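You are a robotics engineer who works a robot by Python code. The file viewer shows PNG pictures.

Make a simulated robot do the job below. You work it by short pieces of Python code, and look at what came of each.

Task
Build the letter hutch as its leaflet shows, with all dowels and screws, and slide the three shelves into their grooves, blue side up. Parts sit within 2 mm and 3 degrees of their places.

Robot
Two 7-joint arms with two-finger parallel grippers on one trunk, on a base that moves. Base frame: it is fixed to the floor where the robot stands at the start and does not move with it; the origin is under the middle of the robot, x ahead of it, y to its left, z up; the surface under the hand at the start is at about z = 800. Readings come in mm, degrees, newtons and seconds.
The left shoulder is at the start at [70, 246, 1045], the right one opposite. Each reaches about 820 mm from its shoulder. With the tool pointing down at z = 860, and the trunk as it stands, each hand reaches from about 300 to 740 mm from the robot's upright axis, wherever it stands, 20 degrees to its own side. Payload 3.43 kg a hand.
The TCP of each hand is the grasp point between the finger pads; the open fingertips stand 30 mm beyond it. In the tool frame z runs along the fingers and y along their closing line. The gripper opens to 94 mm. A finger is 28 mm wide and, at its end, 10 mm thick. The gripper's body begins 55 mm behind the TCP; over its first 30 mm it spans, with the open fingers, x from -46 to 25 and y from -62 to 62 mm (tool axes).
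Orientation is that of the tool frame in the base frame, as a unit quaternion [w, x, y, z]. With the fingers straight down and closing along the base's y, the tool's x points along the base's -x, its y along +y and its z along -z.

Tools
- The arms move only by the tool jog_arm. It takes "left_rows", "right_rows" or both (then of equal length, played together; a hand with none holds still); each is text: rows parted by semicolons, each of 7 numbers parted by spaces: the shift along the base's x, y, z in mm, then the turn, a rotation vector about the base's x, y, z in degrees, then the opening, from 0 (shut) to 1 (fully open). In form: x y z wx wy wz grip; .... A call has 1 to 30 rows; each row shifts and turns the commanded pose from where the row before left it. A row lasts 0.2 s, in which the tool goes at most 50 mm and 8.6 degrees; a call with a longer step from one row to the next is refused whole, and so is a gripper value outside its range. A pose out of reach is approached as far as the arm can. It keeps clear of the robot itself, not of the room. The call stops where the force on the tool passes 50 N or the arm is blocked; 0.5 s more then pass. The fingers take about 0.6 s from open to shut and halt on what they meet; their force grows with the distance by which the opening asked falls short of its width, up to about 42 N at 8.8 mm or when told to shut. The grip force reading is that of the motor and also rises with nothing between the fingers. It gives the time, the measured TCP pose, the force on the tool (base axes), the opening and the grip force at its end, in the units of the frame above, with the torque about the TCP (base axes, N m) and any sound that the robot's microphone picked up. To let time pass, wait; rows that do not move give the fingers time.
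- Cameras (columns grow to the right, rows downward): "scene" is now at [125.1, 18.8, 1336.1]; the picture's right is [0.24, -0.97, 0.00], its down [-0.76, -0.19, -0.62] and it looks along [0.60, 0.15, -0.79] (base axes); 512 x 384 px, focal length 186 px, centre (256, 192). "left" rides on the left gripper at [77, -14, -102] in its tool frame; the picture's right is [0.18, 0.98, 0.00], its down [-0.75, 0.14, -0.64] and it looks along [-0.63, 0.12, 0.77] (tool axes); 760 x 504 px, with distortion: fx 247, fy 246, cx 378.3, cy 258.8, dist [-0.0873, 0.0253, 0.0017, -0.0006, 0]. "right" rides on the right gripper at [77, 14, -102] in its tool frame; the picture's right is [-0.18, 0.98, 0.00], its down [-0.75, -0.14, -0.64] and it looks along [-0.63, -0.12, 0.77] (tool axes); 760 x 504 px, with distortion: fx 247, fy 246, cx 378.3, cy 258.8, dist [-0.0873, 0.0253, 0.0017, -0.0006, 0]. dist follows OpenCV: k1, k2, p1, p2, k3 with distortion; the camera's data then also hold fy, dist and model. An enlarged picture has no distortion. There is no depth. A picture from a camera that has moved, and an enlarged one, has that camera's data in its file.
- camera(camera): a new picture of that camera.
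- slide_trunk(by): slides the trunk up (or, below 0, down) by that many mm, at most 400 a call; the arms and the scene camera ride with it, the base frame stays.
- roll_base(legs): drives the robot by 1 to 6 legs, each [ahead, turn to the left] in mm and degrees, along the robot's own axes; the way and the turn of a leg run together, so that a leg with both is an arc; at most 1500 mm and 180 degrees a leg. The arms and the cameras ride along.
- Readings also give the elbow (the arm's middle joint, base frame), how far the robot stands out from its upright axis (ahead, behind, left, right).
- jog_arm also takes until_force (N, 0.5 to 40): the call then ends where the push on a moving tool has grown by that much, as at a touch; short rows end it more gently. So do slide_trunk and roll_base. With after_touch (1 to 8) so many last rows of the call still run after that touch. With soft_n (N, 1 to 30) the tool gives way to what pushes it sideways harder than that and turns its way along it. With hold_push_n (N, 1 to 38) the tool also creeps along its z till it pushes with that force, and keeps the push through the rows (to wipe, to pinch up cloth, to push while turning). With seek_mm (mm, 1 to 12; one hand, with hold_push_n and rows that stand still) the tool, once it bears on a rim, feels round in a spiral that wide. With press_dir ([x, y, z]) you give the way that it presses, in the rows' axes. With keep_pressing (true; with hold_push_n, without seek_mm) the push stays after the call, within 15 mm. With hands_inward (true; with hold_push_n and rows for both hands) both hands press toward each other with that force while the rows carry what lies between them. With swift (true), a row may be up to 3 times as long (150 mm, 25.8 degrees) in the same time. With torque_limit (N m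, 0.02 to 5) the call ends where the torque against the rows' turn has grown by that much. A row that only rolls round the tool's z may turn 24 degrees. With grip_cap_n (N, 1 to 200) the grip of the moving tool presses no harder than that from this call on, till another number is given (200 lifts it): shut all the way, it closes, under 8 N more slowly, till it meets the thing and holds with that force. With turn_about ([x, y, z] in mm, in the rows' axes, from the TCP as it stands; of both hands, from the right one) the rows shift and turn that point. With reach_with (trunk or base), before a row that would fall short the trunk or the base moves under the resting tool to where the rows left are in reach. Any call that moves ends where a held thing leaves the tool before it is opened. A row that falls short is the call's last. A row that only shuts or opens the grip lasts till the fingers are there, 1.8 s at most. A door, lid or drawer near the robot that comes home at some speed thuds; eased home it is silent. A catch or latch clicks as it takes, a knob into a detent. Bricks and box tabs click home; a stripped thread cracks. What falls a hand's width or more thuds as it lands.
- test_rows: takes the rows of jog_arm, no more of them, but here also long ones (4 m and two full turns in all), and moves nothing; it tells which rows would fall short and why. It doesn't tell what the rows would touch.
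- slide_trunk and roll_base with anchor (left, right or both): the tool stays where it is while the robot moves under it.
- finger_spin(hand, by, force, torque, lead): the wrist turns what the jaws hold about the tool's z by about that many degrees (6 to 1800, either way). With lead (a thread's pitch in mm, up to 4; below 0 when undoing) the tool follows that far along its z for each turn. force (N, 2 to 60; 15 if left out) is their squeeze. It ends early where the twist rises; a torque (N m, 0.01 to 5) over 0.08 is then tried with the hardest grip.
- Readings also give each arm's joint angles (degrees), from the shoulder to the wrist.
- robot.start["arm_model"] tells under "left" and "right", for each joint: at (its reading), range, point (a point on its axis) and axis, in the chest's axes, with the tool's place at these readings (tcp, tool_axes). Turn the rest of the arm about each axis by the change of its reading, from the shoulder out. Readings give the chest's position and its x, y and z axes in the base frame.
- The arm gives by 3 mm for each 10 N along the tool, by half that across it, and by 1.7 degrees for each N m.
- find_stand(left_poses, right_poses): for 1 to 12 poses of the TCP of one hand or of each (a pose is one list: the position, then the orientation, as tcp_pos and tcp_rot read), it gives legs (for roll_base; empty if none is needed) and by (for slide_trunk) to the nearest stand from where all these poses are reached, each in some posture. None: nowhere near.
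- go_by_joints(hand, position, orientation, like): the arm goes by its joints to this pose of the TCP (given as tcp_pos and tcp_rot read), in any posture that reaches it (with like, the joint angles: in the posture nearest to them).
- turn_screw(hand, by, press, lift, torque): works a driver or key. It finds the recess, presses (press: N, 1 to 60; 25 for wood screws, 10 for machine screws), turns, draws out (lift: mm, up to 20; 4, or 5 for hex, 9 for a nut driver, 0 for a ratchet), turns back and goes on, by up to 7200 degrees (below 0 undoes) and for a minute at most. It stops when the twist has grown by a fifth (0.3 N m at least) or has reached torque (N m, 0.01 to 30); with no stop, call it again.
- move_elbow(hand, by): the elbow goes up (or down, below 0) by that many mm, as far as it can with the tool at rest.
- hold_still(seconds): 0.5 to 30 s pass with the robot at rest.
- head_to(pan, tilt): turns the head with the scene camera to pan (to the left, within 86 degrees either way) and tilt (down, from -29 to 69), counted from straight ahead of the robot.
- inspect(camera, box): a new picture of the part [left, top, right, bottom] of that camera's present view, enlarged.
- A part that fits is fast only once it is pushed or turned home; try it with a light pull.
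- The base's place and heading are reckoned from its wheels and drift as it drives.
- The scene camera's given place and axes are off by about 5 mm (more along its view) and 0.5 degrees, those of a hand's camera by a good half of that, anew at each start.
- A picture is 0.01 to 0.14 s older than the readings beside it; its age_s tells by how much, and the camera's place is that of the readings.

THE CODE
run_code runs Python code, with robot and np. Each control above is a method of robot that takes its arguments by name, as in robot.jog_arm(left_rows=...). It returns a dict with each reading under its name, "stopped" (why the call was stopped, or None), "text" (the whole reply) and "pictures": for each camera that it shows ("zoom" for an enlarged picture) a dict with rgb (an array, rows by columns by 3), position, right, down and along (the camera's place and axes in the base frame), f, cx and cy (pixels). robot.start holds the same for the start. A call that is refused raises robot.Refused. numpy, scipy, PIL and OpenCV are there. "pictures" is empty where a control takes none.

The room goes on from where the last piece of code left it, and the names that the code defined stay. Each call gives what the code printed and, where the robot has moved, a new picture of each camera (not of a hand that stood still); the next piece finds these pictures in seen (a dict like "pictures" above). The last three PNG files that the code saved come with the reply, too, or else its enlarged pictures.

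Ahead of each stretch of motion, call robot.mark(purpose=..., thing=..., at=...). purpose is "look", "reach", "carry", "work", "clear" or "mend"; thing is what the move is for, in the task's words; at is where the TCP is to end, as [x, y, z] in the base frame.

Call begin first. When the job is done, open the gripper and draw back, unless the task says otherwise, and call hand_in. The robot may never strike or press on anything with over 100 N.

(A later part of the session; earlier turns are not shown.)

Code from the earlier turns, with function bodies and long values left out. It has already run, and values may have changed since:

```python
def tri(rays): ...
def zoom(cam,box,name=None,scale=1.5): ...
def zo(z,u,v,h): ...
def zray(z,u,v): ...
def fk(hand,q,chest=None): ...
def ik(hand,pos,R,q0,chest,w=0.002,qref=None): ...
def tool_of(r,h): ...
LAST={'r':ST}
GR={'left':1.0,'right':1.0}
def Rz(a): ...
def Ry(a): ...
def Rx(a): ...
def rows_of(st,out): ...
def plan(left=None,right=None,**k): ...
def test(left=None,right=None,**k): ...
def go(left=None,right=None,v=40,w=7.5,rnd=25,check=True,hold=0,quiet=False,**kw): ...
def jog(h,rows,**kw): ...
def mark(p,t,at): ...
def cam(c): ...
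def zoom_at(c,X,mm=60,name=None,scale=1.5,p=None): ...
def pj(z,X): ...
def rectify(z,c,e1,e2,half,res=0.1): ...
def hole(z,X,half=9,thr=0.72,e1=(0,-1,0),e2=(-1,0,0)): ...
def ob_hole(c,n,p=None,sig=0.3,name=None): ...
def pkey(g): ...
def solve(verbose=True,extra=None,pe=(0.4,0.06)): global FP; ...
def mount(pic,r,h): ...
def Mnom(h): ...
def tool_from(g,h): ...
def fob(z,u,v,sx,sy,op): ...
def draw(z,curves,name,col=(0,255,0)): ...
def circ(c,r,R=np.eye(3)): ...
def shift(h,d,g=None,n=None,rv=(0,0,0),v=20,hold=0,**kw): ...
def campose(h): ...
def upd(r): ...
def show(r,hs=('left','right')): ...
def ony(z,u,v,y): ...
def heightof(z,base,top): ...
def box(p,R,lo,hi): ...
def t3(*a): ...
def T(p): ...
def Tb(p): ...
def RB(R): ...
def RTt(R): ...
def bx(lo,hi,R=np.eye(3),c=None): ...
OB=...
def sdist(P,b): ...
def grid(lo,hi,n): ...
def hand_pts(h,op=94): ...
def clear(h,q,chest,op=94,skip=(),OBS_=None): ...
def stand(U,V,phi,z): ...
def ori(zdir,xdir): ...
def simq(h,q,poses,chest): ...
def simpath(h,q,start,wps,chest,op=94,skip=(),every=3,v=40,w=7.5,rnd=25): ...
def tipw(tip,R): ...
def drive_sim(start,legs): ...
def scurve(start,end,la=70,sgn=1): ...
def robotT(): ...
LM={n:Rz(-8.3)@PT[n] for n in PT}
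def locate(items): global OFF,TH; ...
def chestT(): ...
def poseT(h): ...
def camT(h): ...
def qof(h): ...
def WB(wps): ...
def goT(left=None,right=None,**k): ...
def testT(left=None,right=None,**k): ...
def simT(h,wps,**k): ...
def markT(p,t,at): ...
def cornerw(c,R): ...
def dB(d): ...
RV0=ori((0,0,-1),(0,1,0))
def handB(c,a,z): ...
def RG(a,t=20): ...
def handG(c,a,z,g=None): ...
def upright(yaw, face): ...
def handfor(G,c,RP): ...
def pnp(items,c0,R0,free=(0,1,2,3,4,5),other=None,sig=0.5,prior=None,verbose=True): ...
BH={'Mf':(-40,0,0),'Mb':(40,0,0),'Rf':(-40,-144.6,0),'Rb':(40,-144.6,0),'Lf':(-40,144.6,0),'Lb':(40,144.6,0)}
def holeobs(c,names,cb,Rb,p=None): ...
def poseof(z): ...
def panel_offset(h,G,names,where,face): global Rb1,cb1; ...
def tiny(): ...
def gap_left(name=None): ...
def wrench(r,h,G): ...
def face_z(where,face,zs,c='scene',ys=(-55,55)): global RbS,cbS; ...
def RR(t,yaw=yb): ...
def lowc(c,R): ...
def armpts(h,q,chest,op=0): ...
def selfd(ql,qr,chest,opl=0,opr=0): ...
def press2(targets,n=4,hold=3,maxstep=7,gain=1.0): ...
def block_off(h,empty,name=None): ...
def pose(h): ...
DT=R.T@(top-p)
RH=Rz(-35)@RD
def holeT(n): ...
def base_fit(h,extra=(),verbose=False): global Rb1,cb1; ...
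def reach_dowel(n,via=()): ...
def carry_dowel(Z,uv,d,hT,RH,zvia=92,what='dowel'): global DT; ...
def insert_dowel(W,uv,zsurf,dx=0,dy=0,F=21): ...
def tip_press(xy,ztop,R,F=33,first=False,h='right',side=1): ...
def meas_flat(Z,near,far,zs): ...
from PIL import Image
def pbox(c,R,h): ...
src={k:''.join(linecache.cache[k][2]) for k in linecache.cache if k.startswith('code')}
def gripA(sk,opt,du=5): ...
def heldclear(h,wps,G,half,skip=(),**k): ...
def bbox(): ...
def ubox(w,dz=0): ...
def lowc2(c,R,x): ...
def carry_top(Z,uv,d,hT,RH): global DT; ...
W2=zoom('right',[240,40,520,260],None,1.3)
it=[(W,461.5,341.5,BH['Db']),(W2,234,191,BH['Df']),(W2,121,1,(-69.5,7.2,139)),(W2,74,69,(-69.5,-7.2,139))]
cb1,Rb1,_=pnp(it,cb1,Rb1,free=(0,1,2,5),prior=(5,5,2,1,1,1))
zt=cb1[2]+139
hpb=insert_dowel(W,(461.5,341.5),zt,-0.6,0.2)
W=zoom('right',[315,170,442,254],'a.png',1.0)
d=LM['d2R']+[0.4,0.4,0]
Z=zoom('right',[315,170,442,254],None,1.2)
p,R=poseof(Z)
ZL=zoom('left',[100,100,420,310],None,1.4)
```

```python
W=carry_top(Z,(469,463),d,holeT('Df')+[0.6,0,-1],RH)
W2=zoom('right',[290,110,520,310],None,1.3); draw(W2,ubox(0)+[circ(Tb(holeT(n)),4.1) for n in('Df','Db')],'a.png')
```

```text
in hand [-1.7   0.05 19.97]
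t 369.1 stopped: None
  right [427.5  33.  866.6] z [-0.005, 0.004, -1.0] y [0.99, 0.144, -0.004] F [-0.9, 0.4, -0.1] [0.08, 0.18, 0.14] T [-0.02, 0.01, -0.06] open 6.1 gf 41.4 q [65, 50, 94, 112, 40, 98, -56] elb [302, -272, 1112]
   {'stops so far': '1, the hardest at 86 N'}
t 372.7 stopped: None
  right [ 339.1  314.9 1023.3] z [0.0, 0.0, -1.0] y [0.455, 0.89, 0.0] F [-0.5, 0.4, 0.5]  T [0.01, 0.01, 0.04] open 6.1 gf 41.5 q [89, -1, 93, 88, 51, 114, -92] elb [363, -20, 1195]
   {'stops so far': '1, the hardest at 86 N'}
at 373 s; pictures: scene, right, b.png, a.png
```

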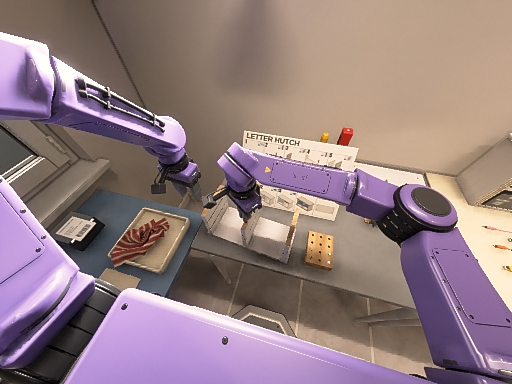

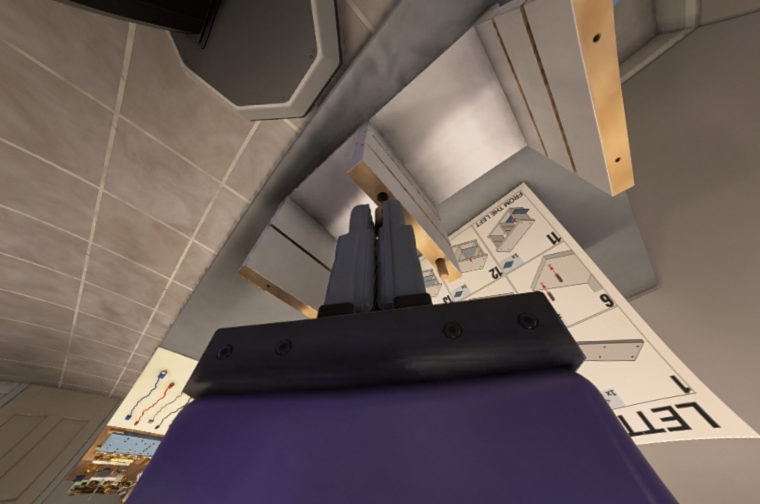

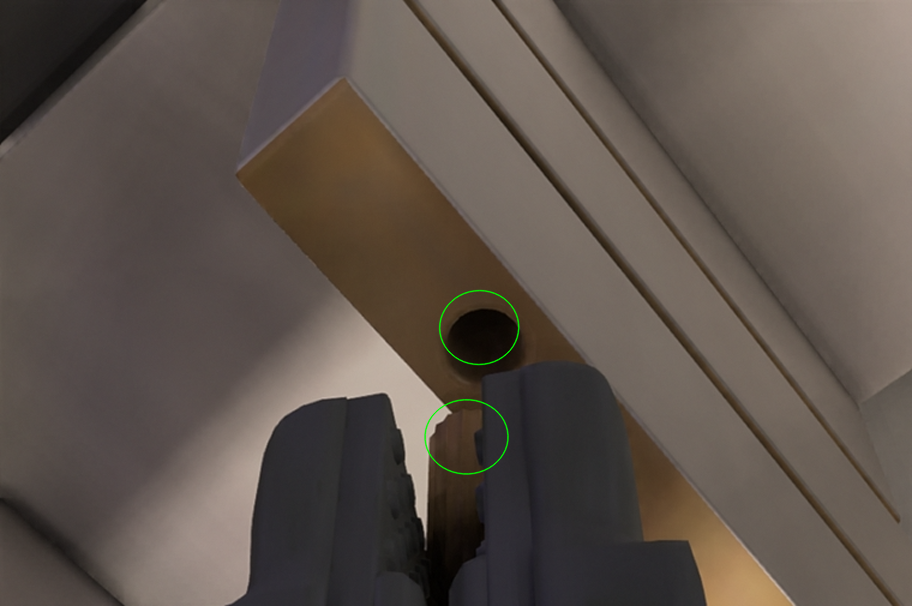

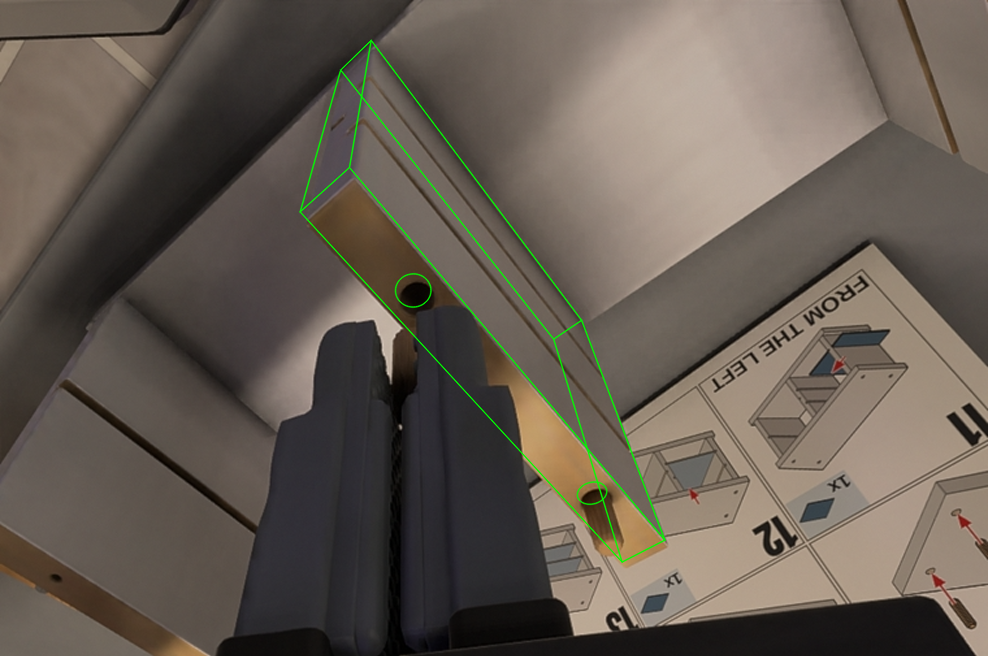

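```python
it=[(W,483,344,BH['Df']),(W,345,76,(-69.5,7.2,139)),(W,234,174,(-69.5,-7.2,139)),(W2,668,546,(69.5,7.2,139)),(W2,624,568,(69.5,-7.2,139)),(W2,886,120,(69.5,137.4,0))]
cb1,Rb1,_=pnp(it,cb1,Rb1,free=(0,1,2,5),prior=(5,5,2,1,1,1)); zt=cb1[2]+139
hpf=insert_dowel(W,(483,344),zt,-0.6,0.2)
p,R=camT('right'); xf=p+R@[DT[0]-0.4,0.1,30]; dep=DT[2]+30-(p[2]-zt)
W=zoom('right',[315,170,442,254],'a.png',1.0)
```

```text
pnp [423.97 252.55 818.02] d [ 2.16 -0.87 -0.05  0.    0.   -0.05] sd [0.15 0.15 0.42 0.09] other [] 
  res [0.8, 2.0, -0.5, -0.2, -0.0, -0.4, -1.5, -0.6, -0.3, -1.0, 2.2, 0.1]
offset [ -0.14   2.29 -16.14]
t 373.5 stopped: None
  right [ 339.4  318.5 1008.7] z [0.0, 0.0, -1.0] y [0.455, 0.89, 0.0] F [0.0, 0.4, -0.8]  T [-0.02, 0.0, -0.02] open 6.1 gf 42.1 q [87, -2, 92, 88, 50, 112, -91] elb [362, -18, 1187]
   {'stops so far': '1, the hardest at 86 N'}
t 377.8 stopped: stopped in row 18 (right hand): the force on the tool changed by as much as was asked; the commanded pose now lies on the row's line, as far along as the tool got
  right [340.3 317.7 989.7] z [0.002, -0.0, -1.0] y [0.455, 0.89, 0.0] F [0.1, 0.3, -1.3]  T [0.07, 0.11, -0.03] open 6.1 gf 42.2 q [86, -2, 91, 88, 50, 111, -90] elb [363, -20, 1177]
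   {'stops so far': '1, the hardest at 86 N'}
depth 17.352562514330614 [-1.98  1.63 32.62]
at 378 s; pictures: scene, right, a.png
```

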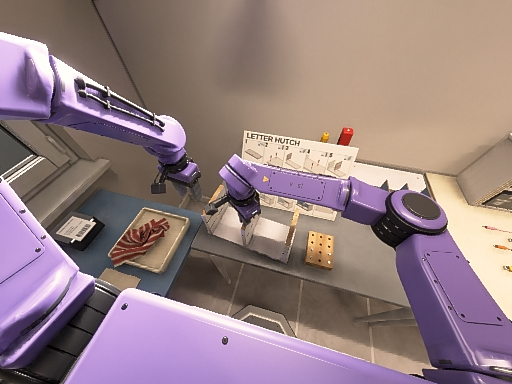

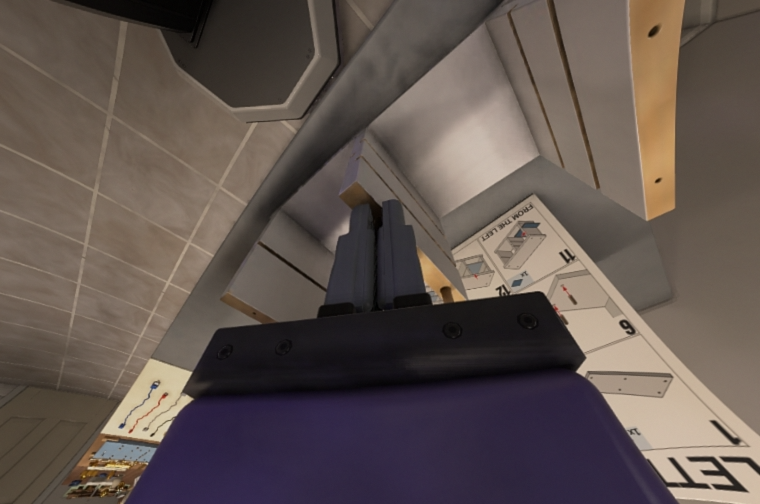

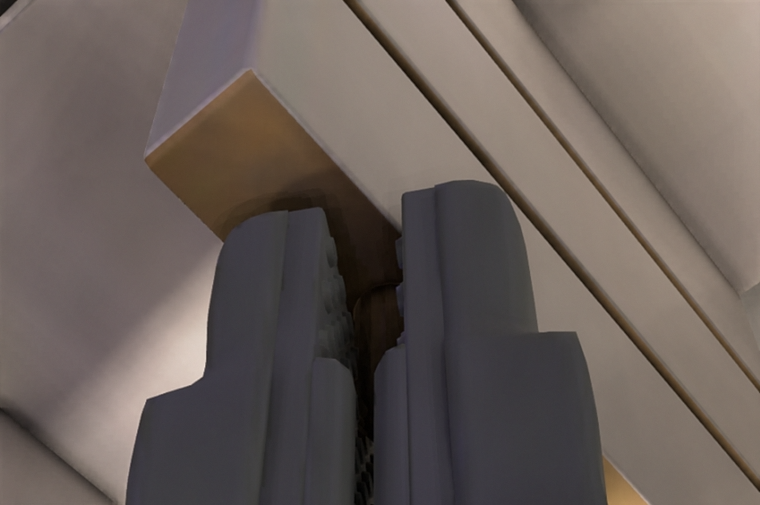

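```python
jog('right','0 0 0 0 0 0 0.19')
def tip_press(xy,ztop,R,F=33,first=False,h='right',side=1,n=24):
    tg=np.r_[xy[:2],ztop+30]-side*4.3*R[:,1]
    markT('work','dowel',tg)
    p,Rn=poseT(h)
    wps=([(np.r_[p[:2],ztop+30+9],R,GR[h])] if first else [(np.r_[p[:2],ztop+30+10],R,0)])+[(tg+[0,0,9],R,0),(tg+[0,0,4.5],R,0)]
    goT(**{h:wps},v=25,rnd=4,hold=1,quiet=True)
    e=tg-camT(h)[0]; 
    r=upd(robot.jog_arm(**{h+'_rows':';'.join(['%.3f %.3f -1.5 0 0 0 0'%tuple(dB(e)[:2]*0.7)]+['0 0 -1.5 0 0 0 0']*n)},until_force=F))
    print('err',e[:2],r['stopped'],r[h+'_opening'],r[h+'_force'],'top',camT(h)[0][2]-29.3)
tip_press(xf,zt+21.5,RH,F=40,first=True,n=26)
print(zt)
ZL=zoom('left',[100,120,227,260],'b.png',1.3)
```

```text
t 378.4 stopped: None
  right [340.1 317.8 991.4] z [-0.002, 0.0, -1.0] y [0.455, 0.89, -0.0] F [-0.7, 0.0, 0.5] [-0.21, -0.7, -0.85] T [0.01, 0.0, -0.01] open 18.3 gf 0.0 q [86, -2, 91, 88, 50, 111, -90] elb [359, -16, 1179]
   {'stops so far': '1, the hardest at 86 N'}
err [-0.89  0.84] stopped in row 24 (right hand): the force on the tool changed by as much as was asked; the commanded pose now lies on the row's line, as far along as the tool got 0.0 [0.6, 0.8, 0.9] top 966.6023703119471
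957.0178755265172
at 385 s; pictures: scene, right, b.png
```

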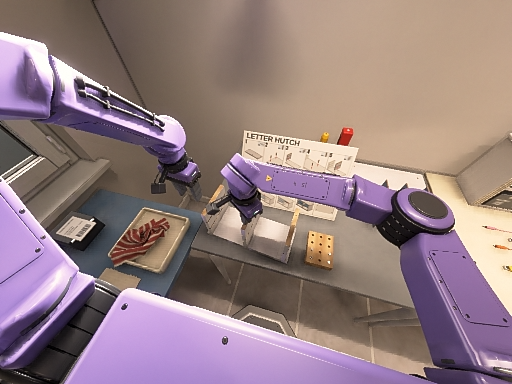

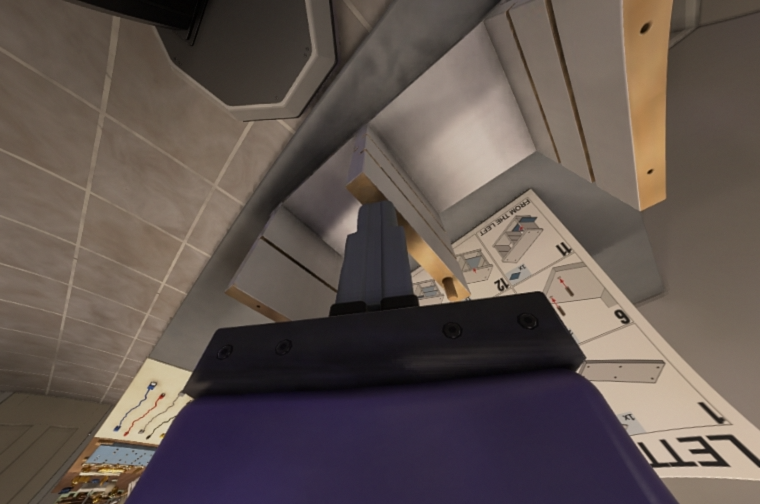

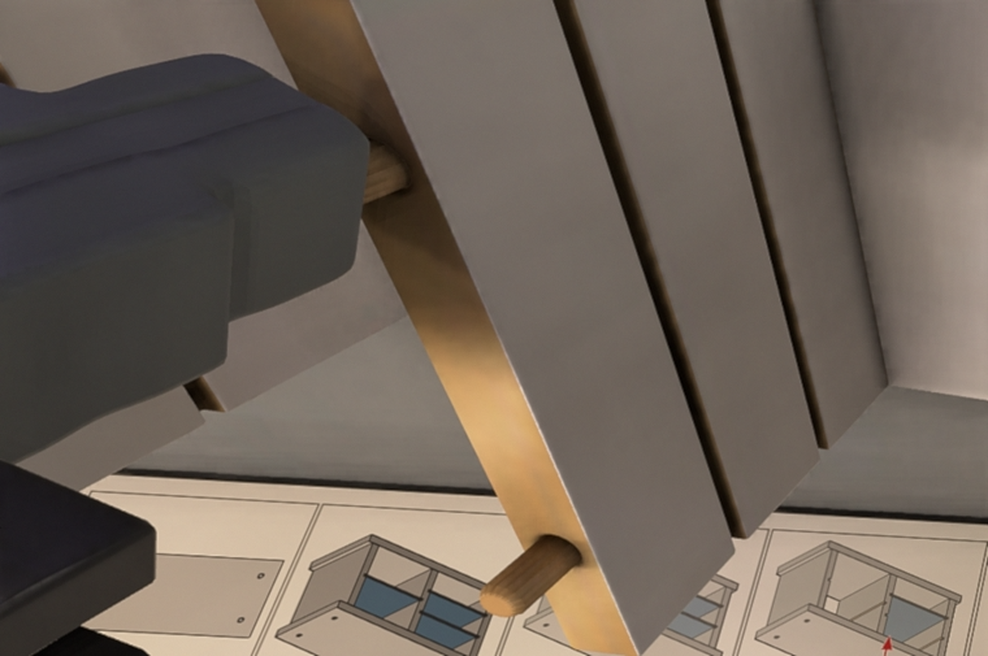

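```python
tip_press(xf+Rb1@[79.6,0,0],zt+20.5,RH,F=40,n=26)
W2=zoom('right',[240,40,520,260],None,1.3); draw(W2,ubox(0)+[circ(Tb(holeT('Df')+[0,0,h_]),3.2) for h_ in(0,10.5)],'a.png')
```

```text
err [ 1.47 -0.13] stopped in row 24 (right hand): the force on the tool changed by as much as was asked; the commanded pose now lies on the row's line, as far along as the tool got 0.0 [0.2, 0.6, 1.8] top 967.5270371311651
at 392 s; pictures: scene, right, a.png
```

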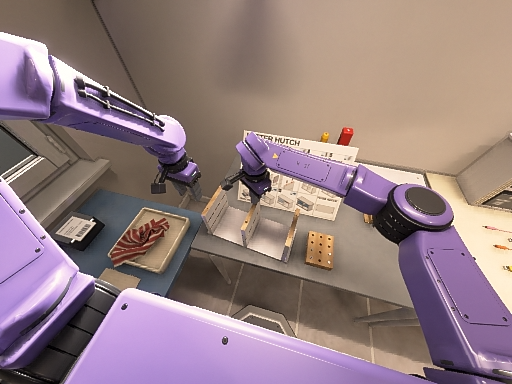

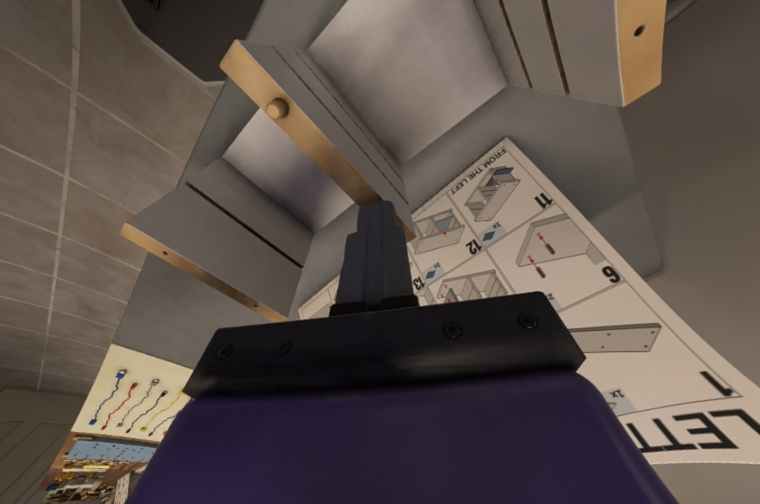

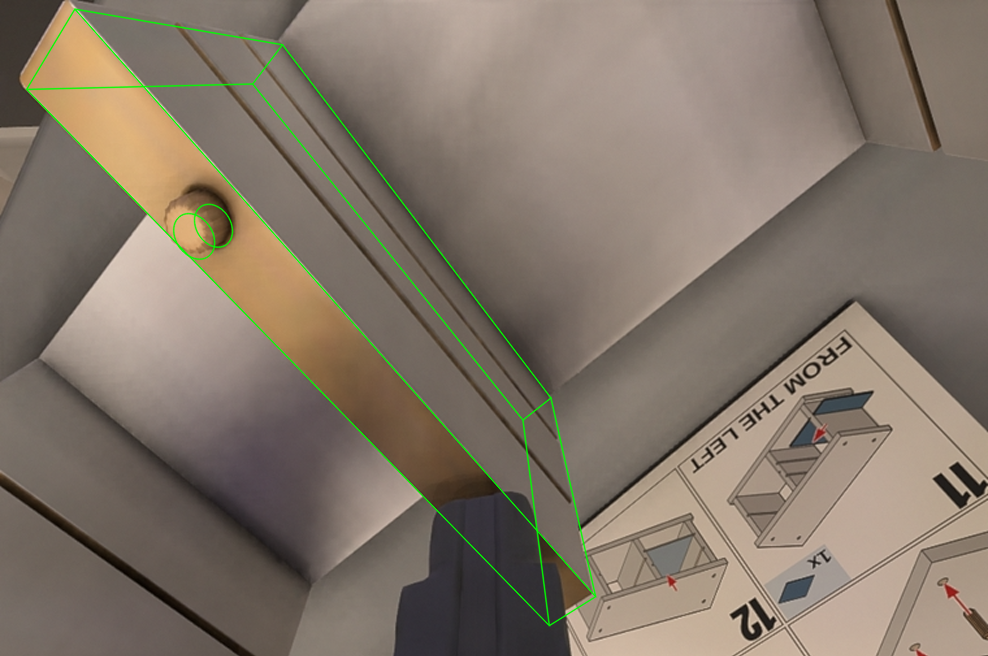

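```python
for k,v in OB.items(): print(k,v[0].round(),v[1].round())
Zb=zoom('scene',[215,290,325,372],'a.png',1.5)
Zl=zoom('left',[120,0,420,120],'b.png',1.3)
print([ (k,s[:300]) for k,s in src.items() if 'stands out' in s and 'def ' not in s][:2])
print({k:v for k,v in LAST['r'].items() if k in('stands out','robot x, y, heading','chest position')})
print([k for k,s in src.items() if 'roll_base' in s])
```

```text
leaflet [634. 150. 937.] [  2. 210. 150.]
foot [656. 150. 804.] [ 98. 210.   2.]
prop [696. 265. 901.] [56.  3. 99.]
table [634. -12. 790.] [326. 480.  12.]
wall [1034.    0. 1250.] [  66. 1500. 1250.]
blue [-66. 790. 734.] [534. 310.  34.]
tray [240. 642. 780.] [180. 138.  20.]
holder [866.  -4. 840.] [34. 94. 38.]
red [869. -46. 954.] [17. 26. 78.]
yellow [866.  36. 940.] [17. 17. 62.]
rack [ 638. -285.  875.] [74. 80. 73.]
block [414.  -7. 824.] [62. 46. 22.]
cream [ 631. -950.  788.] [331. 450.  18.]
base [420. 250. 808.] [ 70. 162.   8.]
hifi [ 850. -880.  925.] [110. 220. 125.]
lamp [ 875.  375. 1550.] [ 95. 125. 150.]
prop2 [696.  34. 901.] [56.  4. 99.]
B [433. 394. 886.] [70.  8. 70.]
D [422. 254. 886.] [70.  8. 70.]
A [409. 110. 886.] [70.  8. 70.]
[]
{'robot x, y, heading': [-26.2, 128.1, 9.2], 'stands out': [529.0, 272.0, 358.0, 309.0], 'chest position': [-26.6, 130.4, 1199.1]}
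['code45', 'code70']
at 392 s; pictures: a.png, b.png
```

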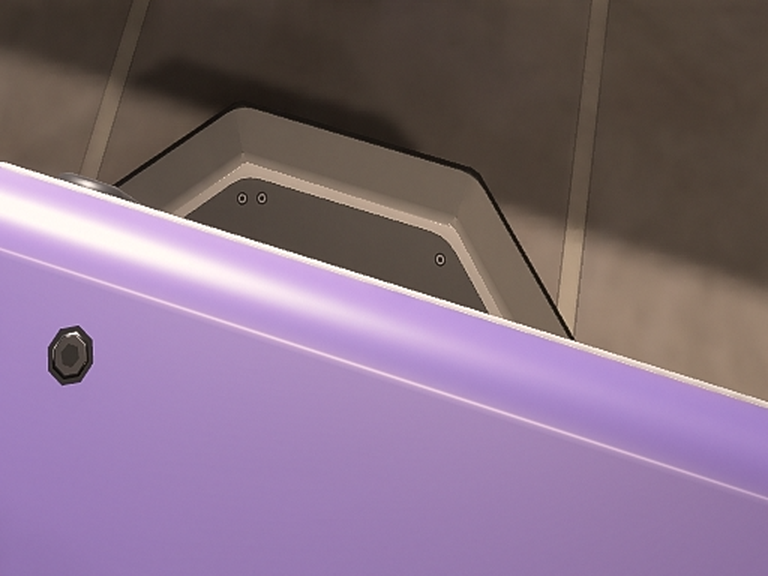

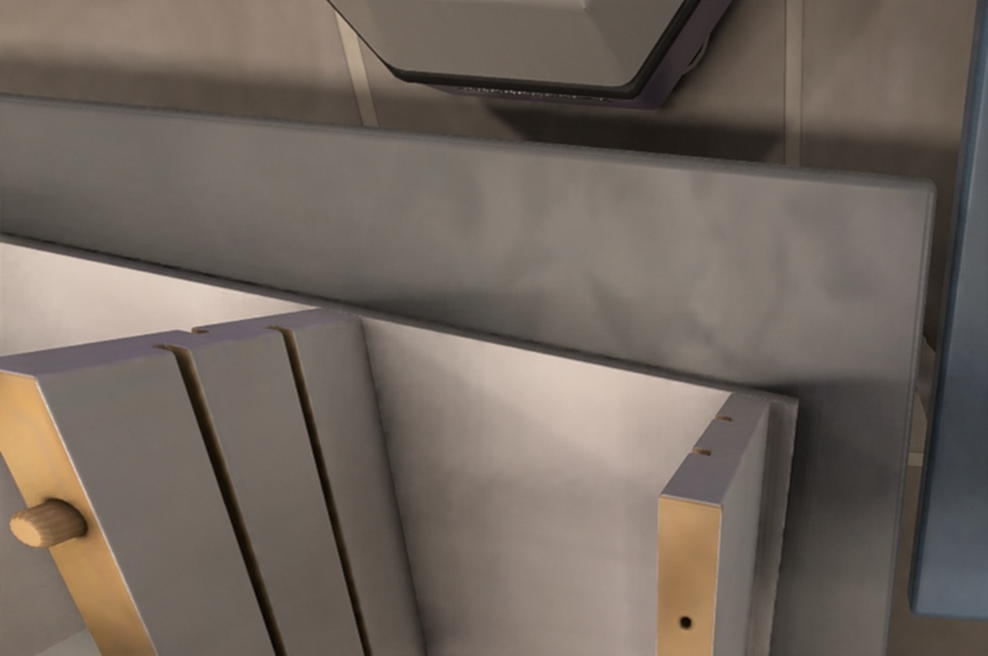

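```python
c1=tri([zray(Zb,240,105),zray(Zl,632,88)]); c2=tri([zray(Zb,476,168),zray(Zl,405,80)]); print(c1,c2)
rob=robotT(); 
def inrob(P): return Rz(-rob[2])@(T(P)-[rob[0],rob[1],0])
P1=c1[0] if isinstance(c1,tuple) else c1; P2=c2[0] if isinstance(c2,tuple) else c2
print(inrob(P1),inrob(P2),inrob(zo(Zb,573,338,P2[2])))
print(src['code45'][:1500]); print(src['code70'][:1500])
Zc=zoom('scene',[330,260,500,372],'a.png',2)
Zd=zoom('scene',[330,120,500,250],'b.png',2)
```

```text
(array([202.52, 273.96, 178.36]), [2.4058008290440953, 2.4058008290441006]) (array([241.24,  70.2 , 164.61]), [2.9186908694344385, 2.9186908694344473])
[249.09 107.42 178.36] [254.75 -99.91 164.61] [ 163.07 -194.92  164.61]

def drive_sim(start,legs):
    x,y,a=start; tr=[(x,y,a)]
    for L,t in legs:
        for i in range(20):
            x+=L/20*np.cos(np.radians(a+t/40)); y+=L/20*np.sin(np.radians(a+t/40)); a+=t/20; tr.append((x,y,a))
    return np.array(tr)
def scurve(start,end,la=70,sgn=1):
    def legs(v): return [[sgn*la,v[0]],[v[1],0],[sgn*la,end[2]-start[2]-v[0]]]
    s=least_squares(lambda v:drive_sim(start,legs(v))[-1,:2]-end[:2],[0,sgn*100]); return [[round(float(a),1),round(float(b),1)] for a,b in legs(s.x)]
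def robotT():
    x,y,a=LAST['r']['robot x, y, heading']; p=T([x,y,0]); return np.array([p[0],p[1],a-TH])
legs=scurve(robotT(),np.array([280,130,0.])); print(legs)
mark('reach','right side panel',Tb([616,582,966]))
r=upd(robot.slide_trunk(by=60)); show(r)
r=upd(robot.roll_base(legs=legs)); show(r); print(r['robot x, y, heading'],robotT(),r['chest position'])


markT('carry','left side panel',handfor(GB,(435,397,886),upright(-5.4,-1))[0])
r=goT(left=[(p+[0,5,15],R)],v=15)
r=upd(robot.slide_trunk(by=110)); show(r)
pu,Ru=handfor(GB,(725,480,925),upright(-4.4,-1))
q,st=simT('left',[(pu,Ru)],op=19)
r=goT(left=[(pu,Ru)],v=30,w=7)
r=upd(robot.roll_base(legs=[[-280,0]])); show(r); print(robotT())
at 392 s; pictures: a.png, b.png
```

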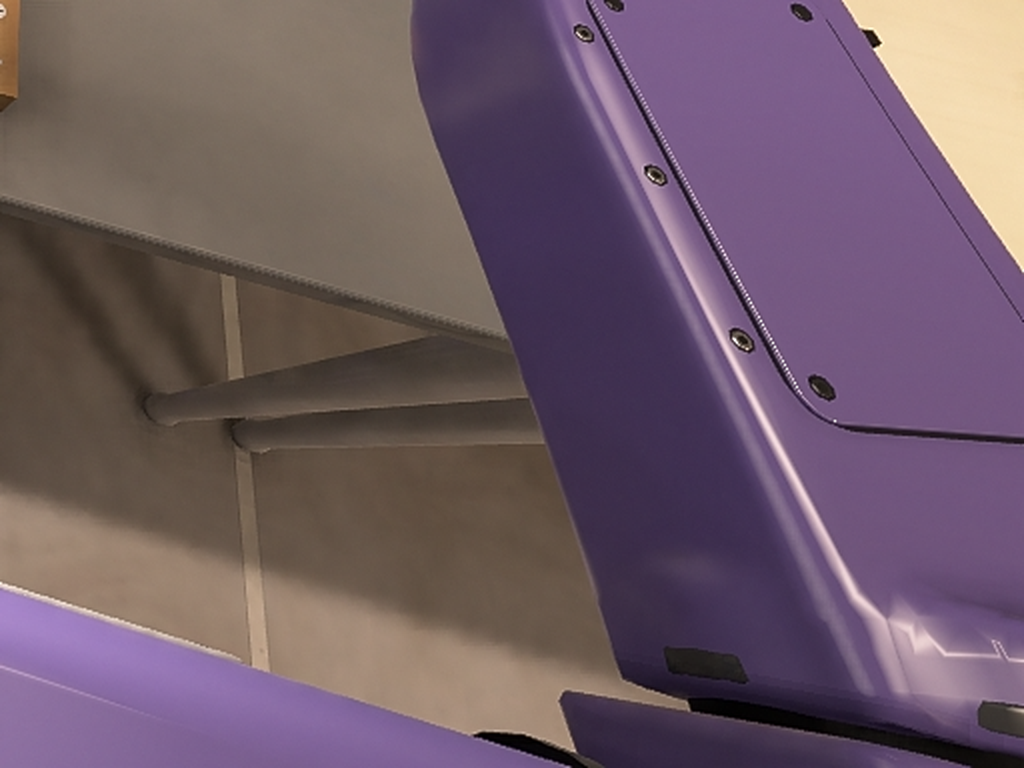

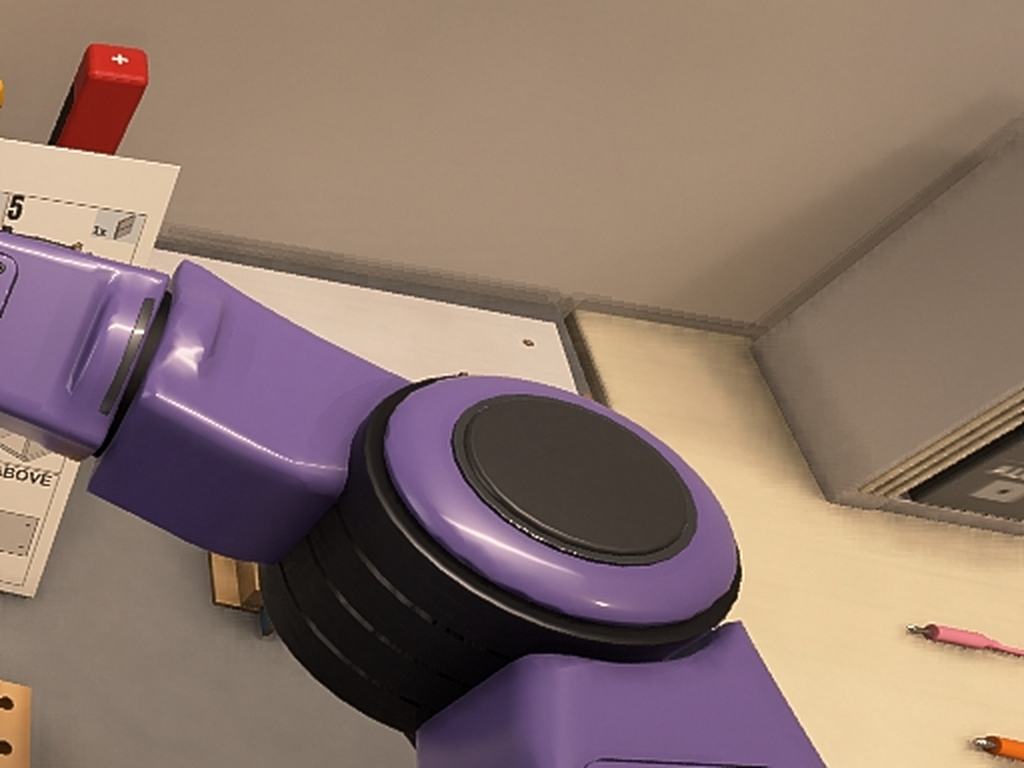

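```python
cT=np.mean([(793.7,-123.8,816.3),(934,-128.2,816.3),(924.6,-468.3,816.3),(784.2,-464.1,816.3)],0); aT=-1.7
ROLL=7.3
def hook(h,c,a,gap=0,dz=0,pitch=0,L=170):
    """c: centre of the board's top face; outer finger's pad edge 10.4 mm under it at the end face"""
    s=1 if h=='left' else -1; th=np.radians(ROLL)
    R=Rz(a)@Ry(-pitch)@ori((0,-s*np.sin(th),-np.cos(th)),(-1,0,0))
    e=np.array(c,float)+Rz(a)@[0,s*(L+gap),-10.4+dz]
    return e-R@[0,s*47,29.3],R
print(hook('left',cT,aT),hook('right',cT,aT))
OB['top']=bx((-70,-170,0),(70,170,14.4),Rz(aT),cT-[0,0,7.2])
qL0=np.array([120,10,0,50,0,-70,0.]); qR0=qL0.copy()
res=[]
for U in(180,210,240,270):
  for V in(-60,-110,-160):
    for ph in(0,-10,-20,-30):
      leg=np.hypot(360-U,-457-V)-272-25
      if leg<35: continue
      for zc in(1150,1230):
        c=stand(U,V,ph,zc); o=[]
        for h,q0 in(('left',qL0),('right',qR0)):
            p,R=hook(h,cT,aT,6); q,er=ik(h,p,R,q0,c,w=0.02); cl=clear(h,q,c,94,skip=('top',('fing','table'),('fing','holder'),('body','holder'),('body','red'),('wrist','red'),('fing','cream'),('fing','red')))[0]
            o.append((round(er,1),q.round().astype(int).tolist(),cl))
        if o[0][0]<1.5 and o[1][0]<1.5: res.append((min(o[0][1][3],o[1][1][3]),U,V,ph,zc,round(leg),o))
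for x in sorted(res,key=lambda x:(x[1],-x[0]))[:40]: print(x)
tiny()
```

```text
(array([ 862.9 , -169.05,  840.93]), array([[-1.  ,  0.03, -0.  ],
       [ 0.03,  0.99, -0.13],
       [ 0.  , -0.13, -0.99]])) (array([ 855.35, -423.15,  840.93]), array([[-1.  ,  0.03,  0.  ],
       [ 0.03,  0.99,  0.13],
       [ 0.  ,  0.13, -0.99]]))
(40, 240, -110, -10, 1150, 70, [(np.float64(0.0), [106, -13, 11, 52, 16, -60, 39], (5, 'fore', 'red')), (np.float64(0.0), [99, 3, 12, 40, 14, -72, 14], (56, 'cam', 'rack'))])
(32, 240, -60, -10, 1150, 118, [(np.float64(0.0), [99, -18, 11, 37, 17, -68, 47], (-14, 'fore', 'leaflet')), (np.float64(0.0), [95, 7, 13, 32, 15, -77, 11], (56, 'cam', 'rack'))])
(12, 240, -110, -10, 1230, 70, [(np.float64(0.0), [91, -14, 8, 39, 14, -58, 39], (5, 'fore', 'red')), (np.float64(0.9), [78, 0, 14, 12, 15, -79, 14], (55, 'cam', 'rack'))])
(56, 270, -110, -10, 1150, 61, [(np.float64(0.0), [113, -14, 11, 64, 16, -52, 37], (5, 'fore', 'red')), (np.float64(0.0), [108, 5, 11, 56, 11, -62, 10], (56, 'cam', 'rack'))])
(52, 270, -60, -10, 1150, 110, [(np.float64(0.0), [107, -19, 11, 53, 17, -58, 44], (3, 'fore', 'red')), (np.float64(0.0), [105, 10, 10, 52, 12, -66, 7], (56, 'cam', 'rack'))])
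(45, 270, -110, -10, 1230, 61, [(np.float64(0.0), [99, -15, 8, 54, 14, -49, 36], (6, 'fore', 'red')), (np.float64(0.0), [94, 4, 11, 45, 11, -60, 8], (56, 'cam', 'rack'))])
(42, 270, -110, 0, 1150, 61, [(np.float64(0.0), [102, -23, 16, 42, 13, -66, 44], (-9, 'fore', 'leaflet')), (np.float64(0.0), [117, 17, 4, 73, 8, -52, 6], (56, 'cam', 'rack'))])
(38, 270, -60, -10, 1230, 110, [(np.float64(0.0), [92, -20, 8, 40, 14, -57, 44], (3, 'fore', 'red')), (np.float64(0.0), [91, 8, 11, 38, 12, -64, 5], (56, 'cam', 'rack'))])
(26, 270, -110, -20, 1150, 61, [(np.float64(0.0), [120, -5, 6, 80, 17, -43, 32], (8, 'fore', 'red')), (np.float64(0.0), [92, -8, 15, 26, 15, -80, 16], (56, 'cam', 'rack'))])
(20, 270, -110, 0, 1230, 61, [(np.float64(0.1), [80, -23, 19, 20, 1, -70, 46], (-18, 'fore', 'leaflet')), (np.float64(0.0), [104, 16, 6, 64, 8, -47, 3], (56, 'cam', 'rack'))])
at 392 s; pictures: t.png
```

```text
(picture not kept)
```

```python
ch=chestT(); p,R,j=fk('left',qof('left'),ch); print(p,j.round())
Zw=zoom_at('scene',Tb(j[6]),150,None,1.6)
def sph(c,r,z):
    d=Tb(c)-np.array(z['position']); Rr_=ori(d,(0.3,0.2,1)); return circ(Tb(c),r,Rr_)
draw(Zw,[sph(j[5],52,Zw),sph(j[6],52,Zw),np.array([Tb(x) for x in j[3:]])],'a.png')
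Zr=zoom_at('scene',Tb([869,-46,1000]),90,None,1.6)
draw(Zr,[np.array([Tb(x) for x in s_]) for s_ in box(OB['red'][0],np.eye(3),-OB['red'][1],OB['red'][1])],'b.png')
P=cam('right'); Image.fromarray(P['rgb']).resize((1140,756)).save('c.png')
```

```text
[ 399.32  437.51 1047.57] [[  60.  302. 1199.]
 [  59.  371. 1199.]
 [  80.  381. 1283.]
 [ 158.  410. 1470.]
 [ 250.  422. 1409.]
 [ 398.  438. 1238.]
 [ 399.  438. 1183.]]
at 392 s; pictures: a.png, b.png, c.png
```

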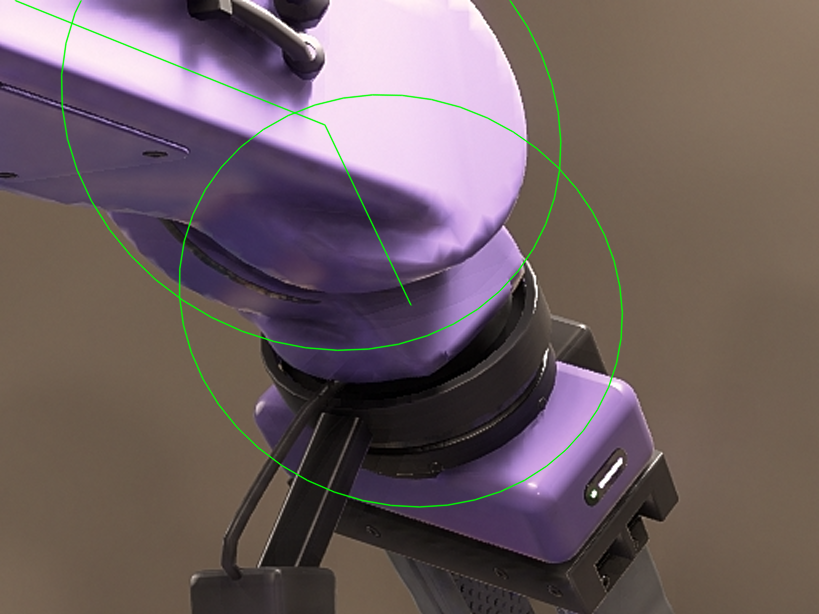

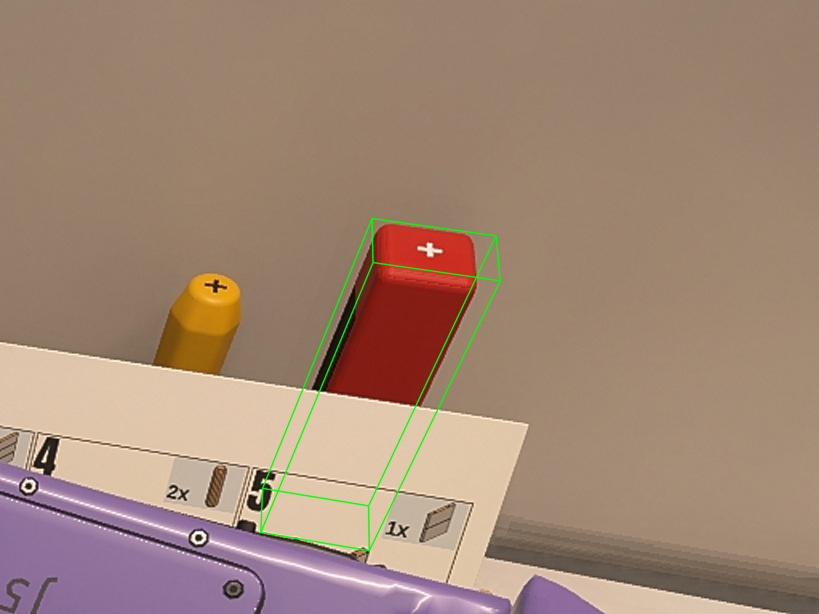

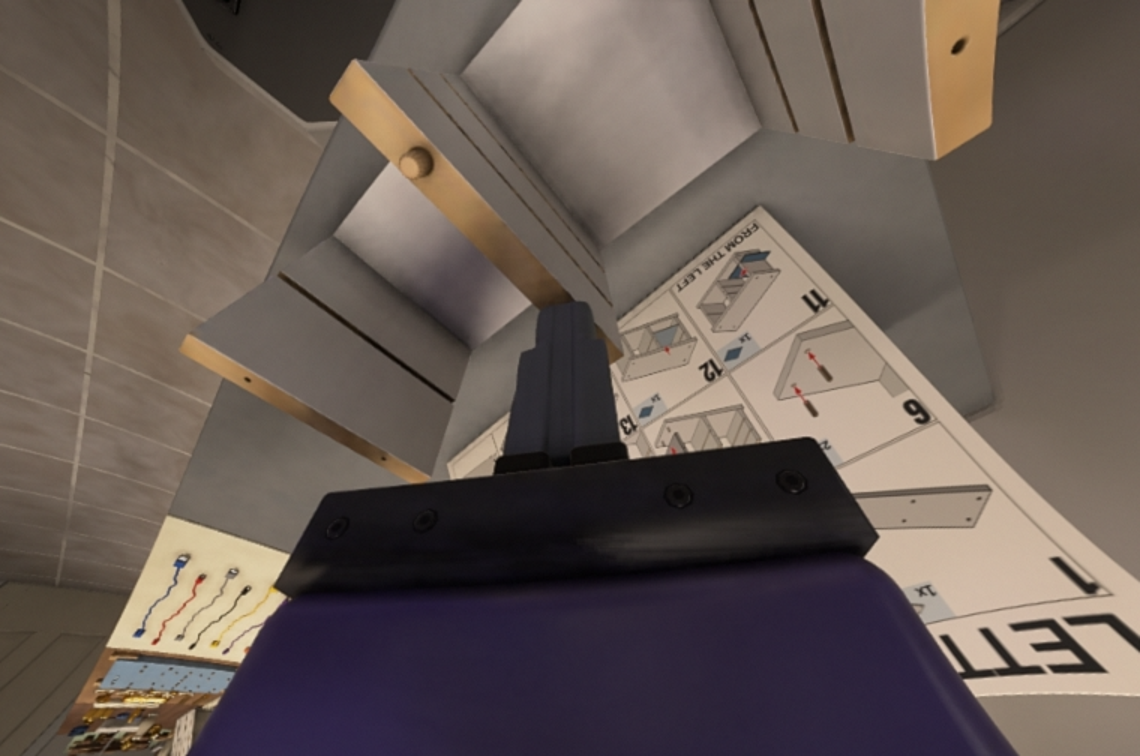

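```python
OB['red']=bx((-17,-22,0),(17,22,156),np.eye(3),(869,-43,954))
S0=robotT(); S1=np.array([258,-125,-12.]); ch0=chestT(); zc=ch0[0][2]; ch1=stand(*S1,zc)
def reframe(pR,a,b):
    """pose fixed to the robot at stand a -> where it is at stand b"""
    D=Rz(b[2]-a[2]); return (D@(np.array(pR[0],float)-[a[0],a[1],0])+[b[0],b[1],0],D@pR[1])
back=Rz(S1[2])@[-185,0,290]
SK=('top',('fing','table'),('fing','holder'),('fing','cream'))
Q={}; 
for h in('left','right'):
    pk=hook(h,cT,aT,6); tr1=(pk[0]+back,pk[1]); tr0=reframe(tr1,S1,S0); print(h,tr0[0])
    p,R=poseT(h); w0=[(p+[0,0,45],R),(tr0[0],tr0[1],1)]
    q,st=simT(h,w0,op=60,every=4)
    q,st=simpath(h,q,(tr1[0],tr1[1],1),[(pk[0]+[0,0,230],pk[1]),(pk[0],pk[1])],ch1,skip=SK,every=3); Q[h]=q
    Q[h+'0']=w0
print(selfd(Q['left'],Q['right'],ch1,94,94)); tiny()
```

```text
left [ 406.76  219.79 1130.93]
0 [ 399.  441. 1057.] [167   6  -9 124   7 -50   0] e0.0 sw4 [(94, 'fing', 'B'), (157, 'body', 'B'), (161, 'fing', 'D')]
3 [ 401.  370. 1104.] [170 -23 -11 122  51 -67 -10] e3.3 sw-25 [(137, 'fing', 'B'), (153, 'fing', 'D'), (200, 'body', 'B')]
4 [ 403.  334. 1110.] [170 -23  -6 119  52 -71  -1] e12.0 sw-25 [(139, 'fing', 'B'), (148, 'fing', 'D'), (200, 'body', 'B')]
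5 [ 404.  298. 1117.] [170 -23  -2 116  53 -74   9] e18.8 sw-24 [(148, 'fing', 'B'), (148, 'fing', 'D'), (203, 'body', 'B')]
8 [ 407.  220. 1131.] [169   4  25 115  14 -61  52] e0.0 sw9 [(161, 'fing', 'D'), (181, 'fing', 'A'), (203, 'fing', 'B')]
worst ((94, 'fing', 'B'), 0)
0 [ 693. -127. 1127.] [167   3  25 113  13 -61  52] e0.0 sw9 [(44, 'fing', 'leaflet'), (107, 'body', 'leaflet'), (148, 'fing', 'prop2')]
3 [ 793. -148. 1094.] [148   0  21  91  12 -65  49] e0.0 sw11 [(68, 'fing', 'red'), (76, 'fing', 'leaflet'), (97, 'body', 'leaflet')]
6 [ 863. -163. 1035.] [130  -3  19  71  11 -67  47] e0.0 sw12 [(36, 'fing', 'red'), (52, 'fore', 'wall'), (52, 'wrist', 'wall')]
9 [ 863. -163.  923.] [117  -5  16  69   7 -54  42] e0.0 sw12 [(22, 'body', 'red'), (30, 'fing', 'red'), (33, 'wrist', 'red')]
12 [ 863. -163.  841.] [105  -7  14  61   5 -49  39] e0.0 sw13 [(10, 'body', 'holder'), (12, 'fore', 'red'), (22, 'body', 'red')]
worst ((10, 'body', 'holder'), 12)
right [ 458.96  -41.25 1130.93]
0 [ 461.  248. 1008.] [  90   -3   89   73   55  108 -103] e0.0 sw89 [(45, 'fing', 'D'), (100, 'fing', 'A'), (100, 'fing', 'B')]
4 [ 461.  142. 1074.] [  97   19   92   94   61  111 -122] e0.0 sw88 [(108, 'fing', 'A'), (124, 'fing', 'D'), (171, 'body', 'A')]
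8 [ 459.    1. 1118.] [ 103   45   92  107   68  114 -158] e0.0 sw88 [(166, 'fing', 'A'), (204, 'fing', 'prop2'), (218, 'fing', 'leaflet')]
10 [ 459.  -41. 1131.] [ 106   52   91  108   70  116 -172] e0.0 sw89 [(195, 'fing', 'A'), (218, 'fing', 'prop2'), (222, 'fing', 'leaflet')]
worst ((45, 'fing', 'D'), 0)
0 [ 685. -393. 1127.] [ 108   51   88  105   72  114 -172] e0.0 sw87 [(177, 'fing', 'rack'), (220, 'fing', 'hifi'), (232, 'fore', 'wall')]
1 [ 716. -399. 1117.] [ 124   44   64   99   89   98 -172] e1.7 sw70 [(167, 'fing', 'rack'), (202, 'wrist', 'wall'), (203, 'fore', 'wall')]
2 [ 750. -407. 1106.] [ 122   40   63   92   90   94 -172] e9.6 sw68 [(156, 'fing', 'rack'), (173, 'wrist', 'wall'), (175, 'body', 'wall')]
3 [ 785. -414. 1094.] [ 119   36   62   85   90   91 -172] e18.1 sw67 [(144, 'body', 'wall'), (145, 'wrist', 'wall'), (149, 'fore', 'wall')]
4 [ 820. -422. 1083.] [ 116   32   62   78   90   89 -172] e27.3 sw66 [(114, 'body', 'wall'), (119, 'wrist', 'wall'), (125, 'fore', 'wall')]
5 [ 848. -428. 1067.] [ 113   29   62   72   90   86 -172] e34.7 sw65 [(90, 'body', 'wall'), (97, 'wrist', 'wall'), (105, 'fore', 'wall')]
6 [ 855. -429. 1035.] [ 109   28   61   70   90   83 -172] e33.6 sw65 [(83, 'body', 'wall'), (90, 'wrist', 'wall'), (97, 'fore', 'wall')]
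7 [ 855. -429.  997.] [ 105   27   61   68   90   79 -172] e30.4 sw64 [(81, 'body', 'wall'), (87, 'wrist', 'wall'), (94, 'fore', 'wall')]
8 [ 855. -429.  960.] [ 101   26   60   67   90   76 -172] e28.0 sw64 [(80, 'body', 'wall'), (85, 'wrist', 'wall'), (92, 'fore', 'wall')]
9 [ 855. -429.  923.] [  97   25   60   64   90   73 -172] e26.5 sw64 [(64, 'cam', 'rack'), (80, 'body', 'wall'), (84, 'wrist', 'wall')]
10 [ 855. -429.  885.] [  93   23   60   61   90   70 -172] e26.0 sw64 [(39, 'cam', 'rack'), (80, 'body', 'wall'), (84, 'wrist', 'wall')]
11 [ 855. -429.  853.] [  89   21   60   58   90   67 -172] e26.4 sw64 [(33, 'cam', 'rack'), (81, 'body', 'wall'), (85, 'wrist', 'wall')]
12 [ 855. -429.  841.] [  88   21   60   57   90   66 -172] e26.7 sw63 [(32, 'cam', 'rack'), (81, 'body', 'wall'), (84, 'body', 'cream')]
worst ((32, 'cam', 'rack'), 12)
[(138, 'fing', 'fing'), (147, 'body', 'body'), (148, 'fing', 'body'), (149, 'body', 'fing')]
at 392 s; pictures: t.png
```

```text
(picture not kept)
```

```python
def side2(c,a,gap=0,dz=0,t=2,L=170):
    """right hand, open fingers' sides against the right end; fingertips 12.2 mm under the top face"""
    R=RR(t,a); e=np.array(c,float)+Rz(a)@[0,-(L+gap),-11.3+dz]
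    return e-R@[14,0,29.3],R
def ends(c,a,gl=0,gr=None,dz=0): return {'left':hook('left',c,a,gl,dz),'right':side2(c,a,gl if gr is None else gr,dz)}
S1=np.array([264,-122,-11.]); ch1=stand(*S1,zc)
PK=ends(cT,aT,5); TR0={};TR1={};W0={}
for h in('left','right'):
    pk=PK[h]; tr1=(np.r_[(pk[0]+Rz(S1[2])@[-140,-25 if h=='left' else -10,0])[:2],1055],pk[1]); tr0=reframe(tr1,S1,S0); print(h,tr0[0],tr1[0])
    p,R=poseT(h); w0=([(p+[0,0,45],R)] if h=='right' else [])+[(tr0[0],tr0[1],1)]
    q,st=simT(h,w0,op=60,every=4); Q[h+'t']=q
    q,st=simpath(h,q,(tr1[0],tr1[1],1),[(pk[0]+[-10,-12 if h=='left' else 0,140],pk[1]),(pk[0]+[0,0,50],pk[1]),(pk[0],pk[1])],ch1,skip=SK,every=3); Q[h]=q
    W0[h]=w0; TR0[h]=tr0; TR1[h]=tr1
print(selfd(Q['leftt'],Q['rightt'],ch0,94,94))
legs=scurve(S0,S1,la=50); print(legs)
def drivecheck(start,legs,qs,zc,op=94,skip=()):
    out=[]
    for s_ in drive_sim(start,legs)[::3]:
        c=stand(*s_,zc); cl=min(clear(h,q,c,op,skip)[0]+(h,) for h,q in qs.items())
        leg=min(np.hypot(360-s_[0],v-s_[1]) for v in(-457,431))-272-25
        out.append((cl,round(leg),s_.round().tolist()))
    print(min(out),min(o[1] for o in out))
drivecheck(S0,legs,{h:Q[h+'t'] for h in('left','right')},zc)
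print(testT(left=W0['left'],right=W0['right'])); tiny()
```

```text
left [ 448.77  179.96 1055.  ] [ 720.85 -161.88 1055.  ]
0 [ 401.  430. 1047.] [165   6  -7 124   7 -47   1] e0.0 sw4 [(83, 'fing', 'B'), (146, 'body', 'B'), (146, 'fing', 'D')]
4 [ 427.  293. 1051.] [162  -5  10 118  21 -49  20] e0.0 sw-1 [(89, 'fing', 'D'), (97, 'fing', 'B'), (148, 'body', 'B')]
8 [ 449.  180. 1055.] [158 -14  20 106  30 -52  36] e0.0 sw-5 [(87, 'fing', 'D'), (99, 'fing', 'A'), (145, 'body', 'D')]
worst ((83, 'fing', 'B'), 0)
0 [ 732. -163. 1049.] [155 -15  19 104  29 -52  36] e0.0 sw-5 [(40, 'fing', 'leaflet'), (43, 'body', 'leaflet'), (93, 'wrist', 'leaflet')]
3 [ 831. -174.  993.] [133 -16  11  79  27 -57  36] e0.0 sw-2 [(42, 'body', 'red'), (43, 'fing', 'red'), (82, 'wrist', 'red')]
6 [ 862. -165.  889.] [114 -15   6  66  24 -52  32] e0.0 sw-1 [(24, 'body', 'red'), (29, 'wrist', 'red'), (32, 'fing', 'red')]
8 [ 863. -164.  841.] [106 -16   4  61  23 -49  31] e0.0 sw-0 [(10, 'body', 'holder'), (15, 'fore', 'red'), (23, 'body', 'red')]
worst ((10, 'body', 'holder'), 8)
right [ 506.14 -121.96 1055.  ] [ 714.15 -469.13 1055.  ]
0 [ 461.  248. 1010.] [  91   -3   89   73   55  108 -103] e0.0 sw89 [(47, 'fing', 'D'), (100, 'fing', 'A'), (101, 'fing', 'B')]
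4 [ 476.  125. 1046.] [ 93  20  92  92  56 113 -94] e0.0 sw90 [(82, 'fing', 'A'), (111, 'fing', 'D'), (145, 'body', 'A')]
8 [ 495.  -33. 1052.] [ 93  46  93 102  56 115 -91] e0.0 sw91 [(122, 'fing', 'prop2'), (131, 'fing', 'leaflet'), (142, 'fing', 'A')]
11 [ 506. -122. 1055.] [ 93  57  93 102  56 116 -93] e0.0 sw92 [(126, 'fing', 'rack'), (135, 'fing', 'leaflet'), (149, 'body', 'leaflet')]
worst ((47, 'fing', 'D'), 0)
0 [ 725. -471. 1048.] [ 93  56  93  99  56 115 -94] e0.0 sw92 [(129, 'fing', 'rack'), (151, 'body', 'hifi'), (173, 'fing', 'hifi')]
3 [ 821. -483.  988.] [  87   38   91   69   56  106 -102] e0.0 sw91 [(84, 'body', 'wall'), (85, 'fing', 'wall'), (95, 'fore', 'wall')]
6 [ 853. -486.  882.] [  77   27   92   49   57   94 -105] e0.0 sw92 [(53, 'body', 'wall'), (54, 'fing', 'wall'), (63, 'fore', 'wall')]
8 [ 853. -486.  834.] [  72   22   93   41   58   89 -107] e0.0 sw93 [(52, 'body', 'wall'), (53, 'fing', 'wall'), (63, 'fore', 'wall')]
worst ((52, 'body', 'wall'), 7)
[(159, 'body', 'cam'), (160, 'fing', 'cam'), (177, 'wrist', 'cam'), (190, 'cam', 'cam')]
[[50.0, -48.9], [273.0, 0.0], [50.0, 36.9]]
((38, 'fing', 'leaflet', 'left'), 51, [264.0, -122.0, -11.0]) 51
every row is in reach
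at 392 s; pictures: scene, t.png
```

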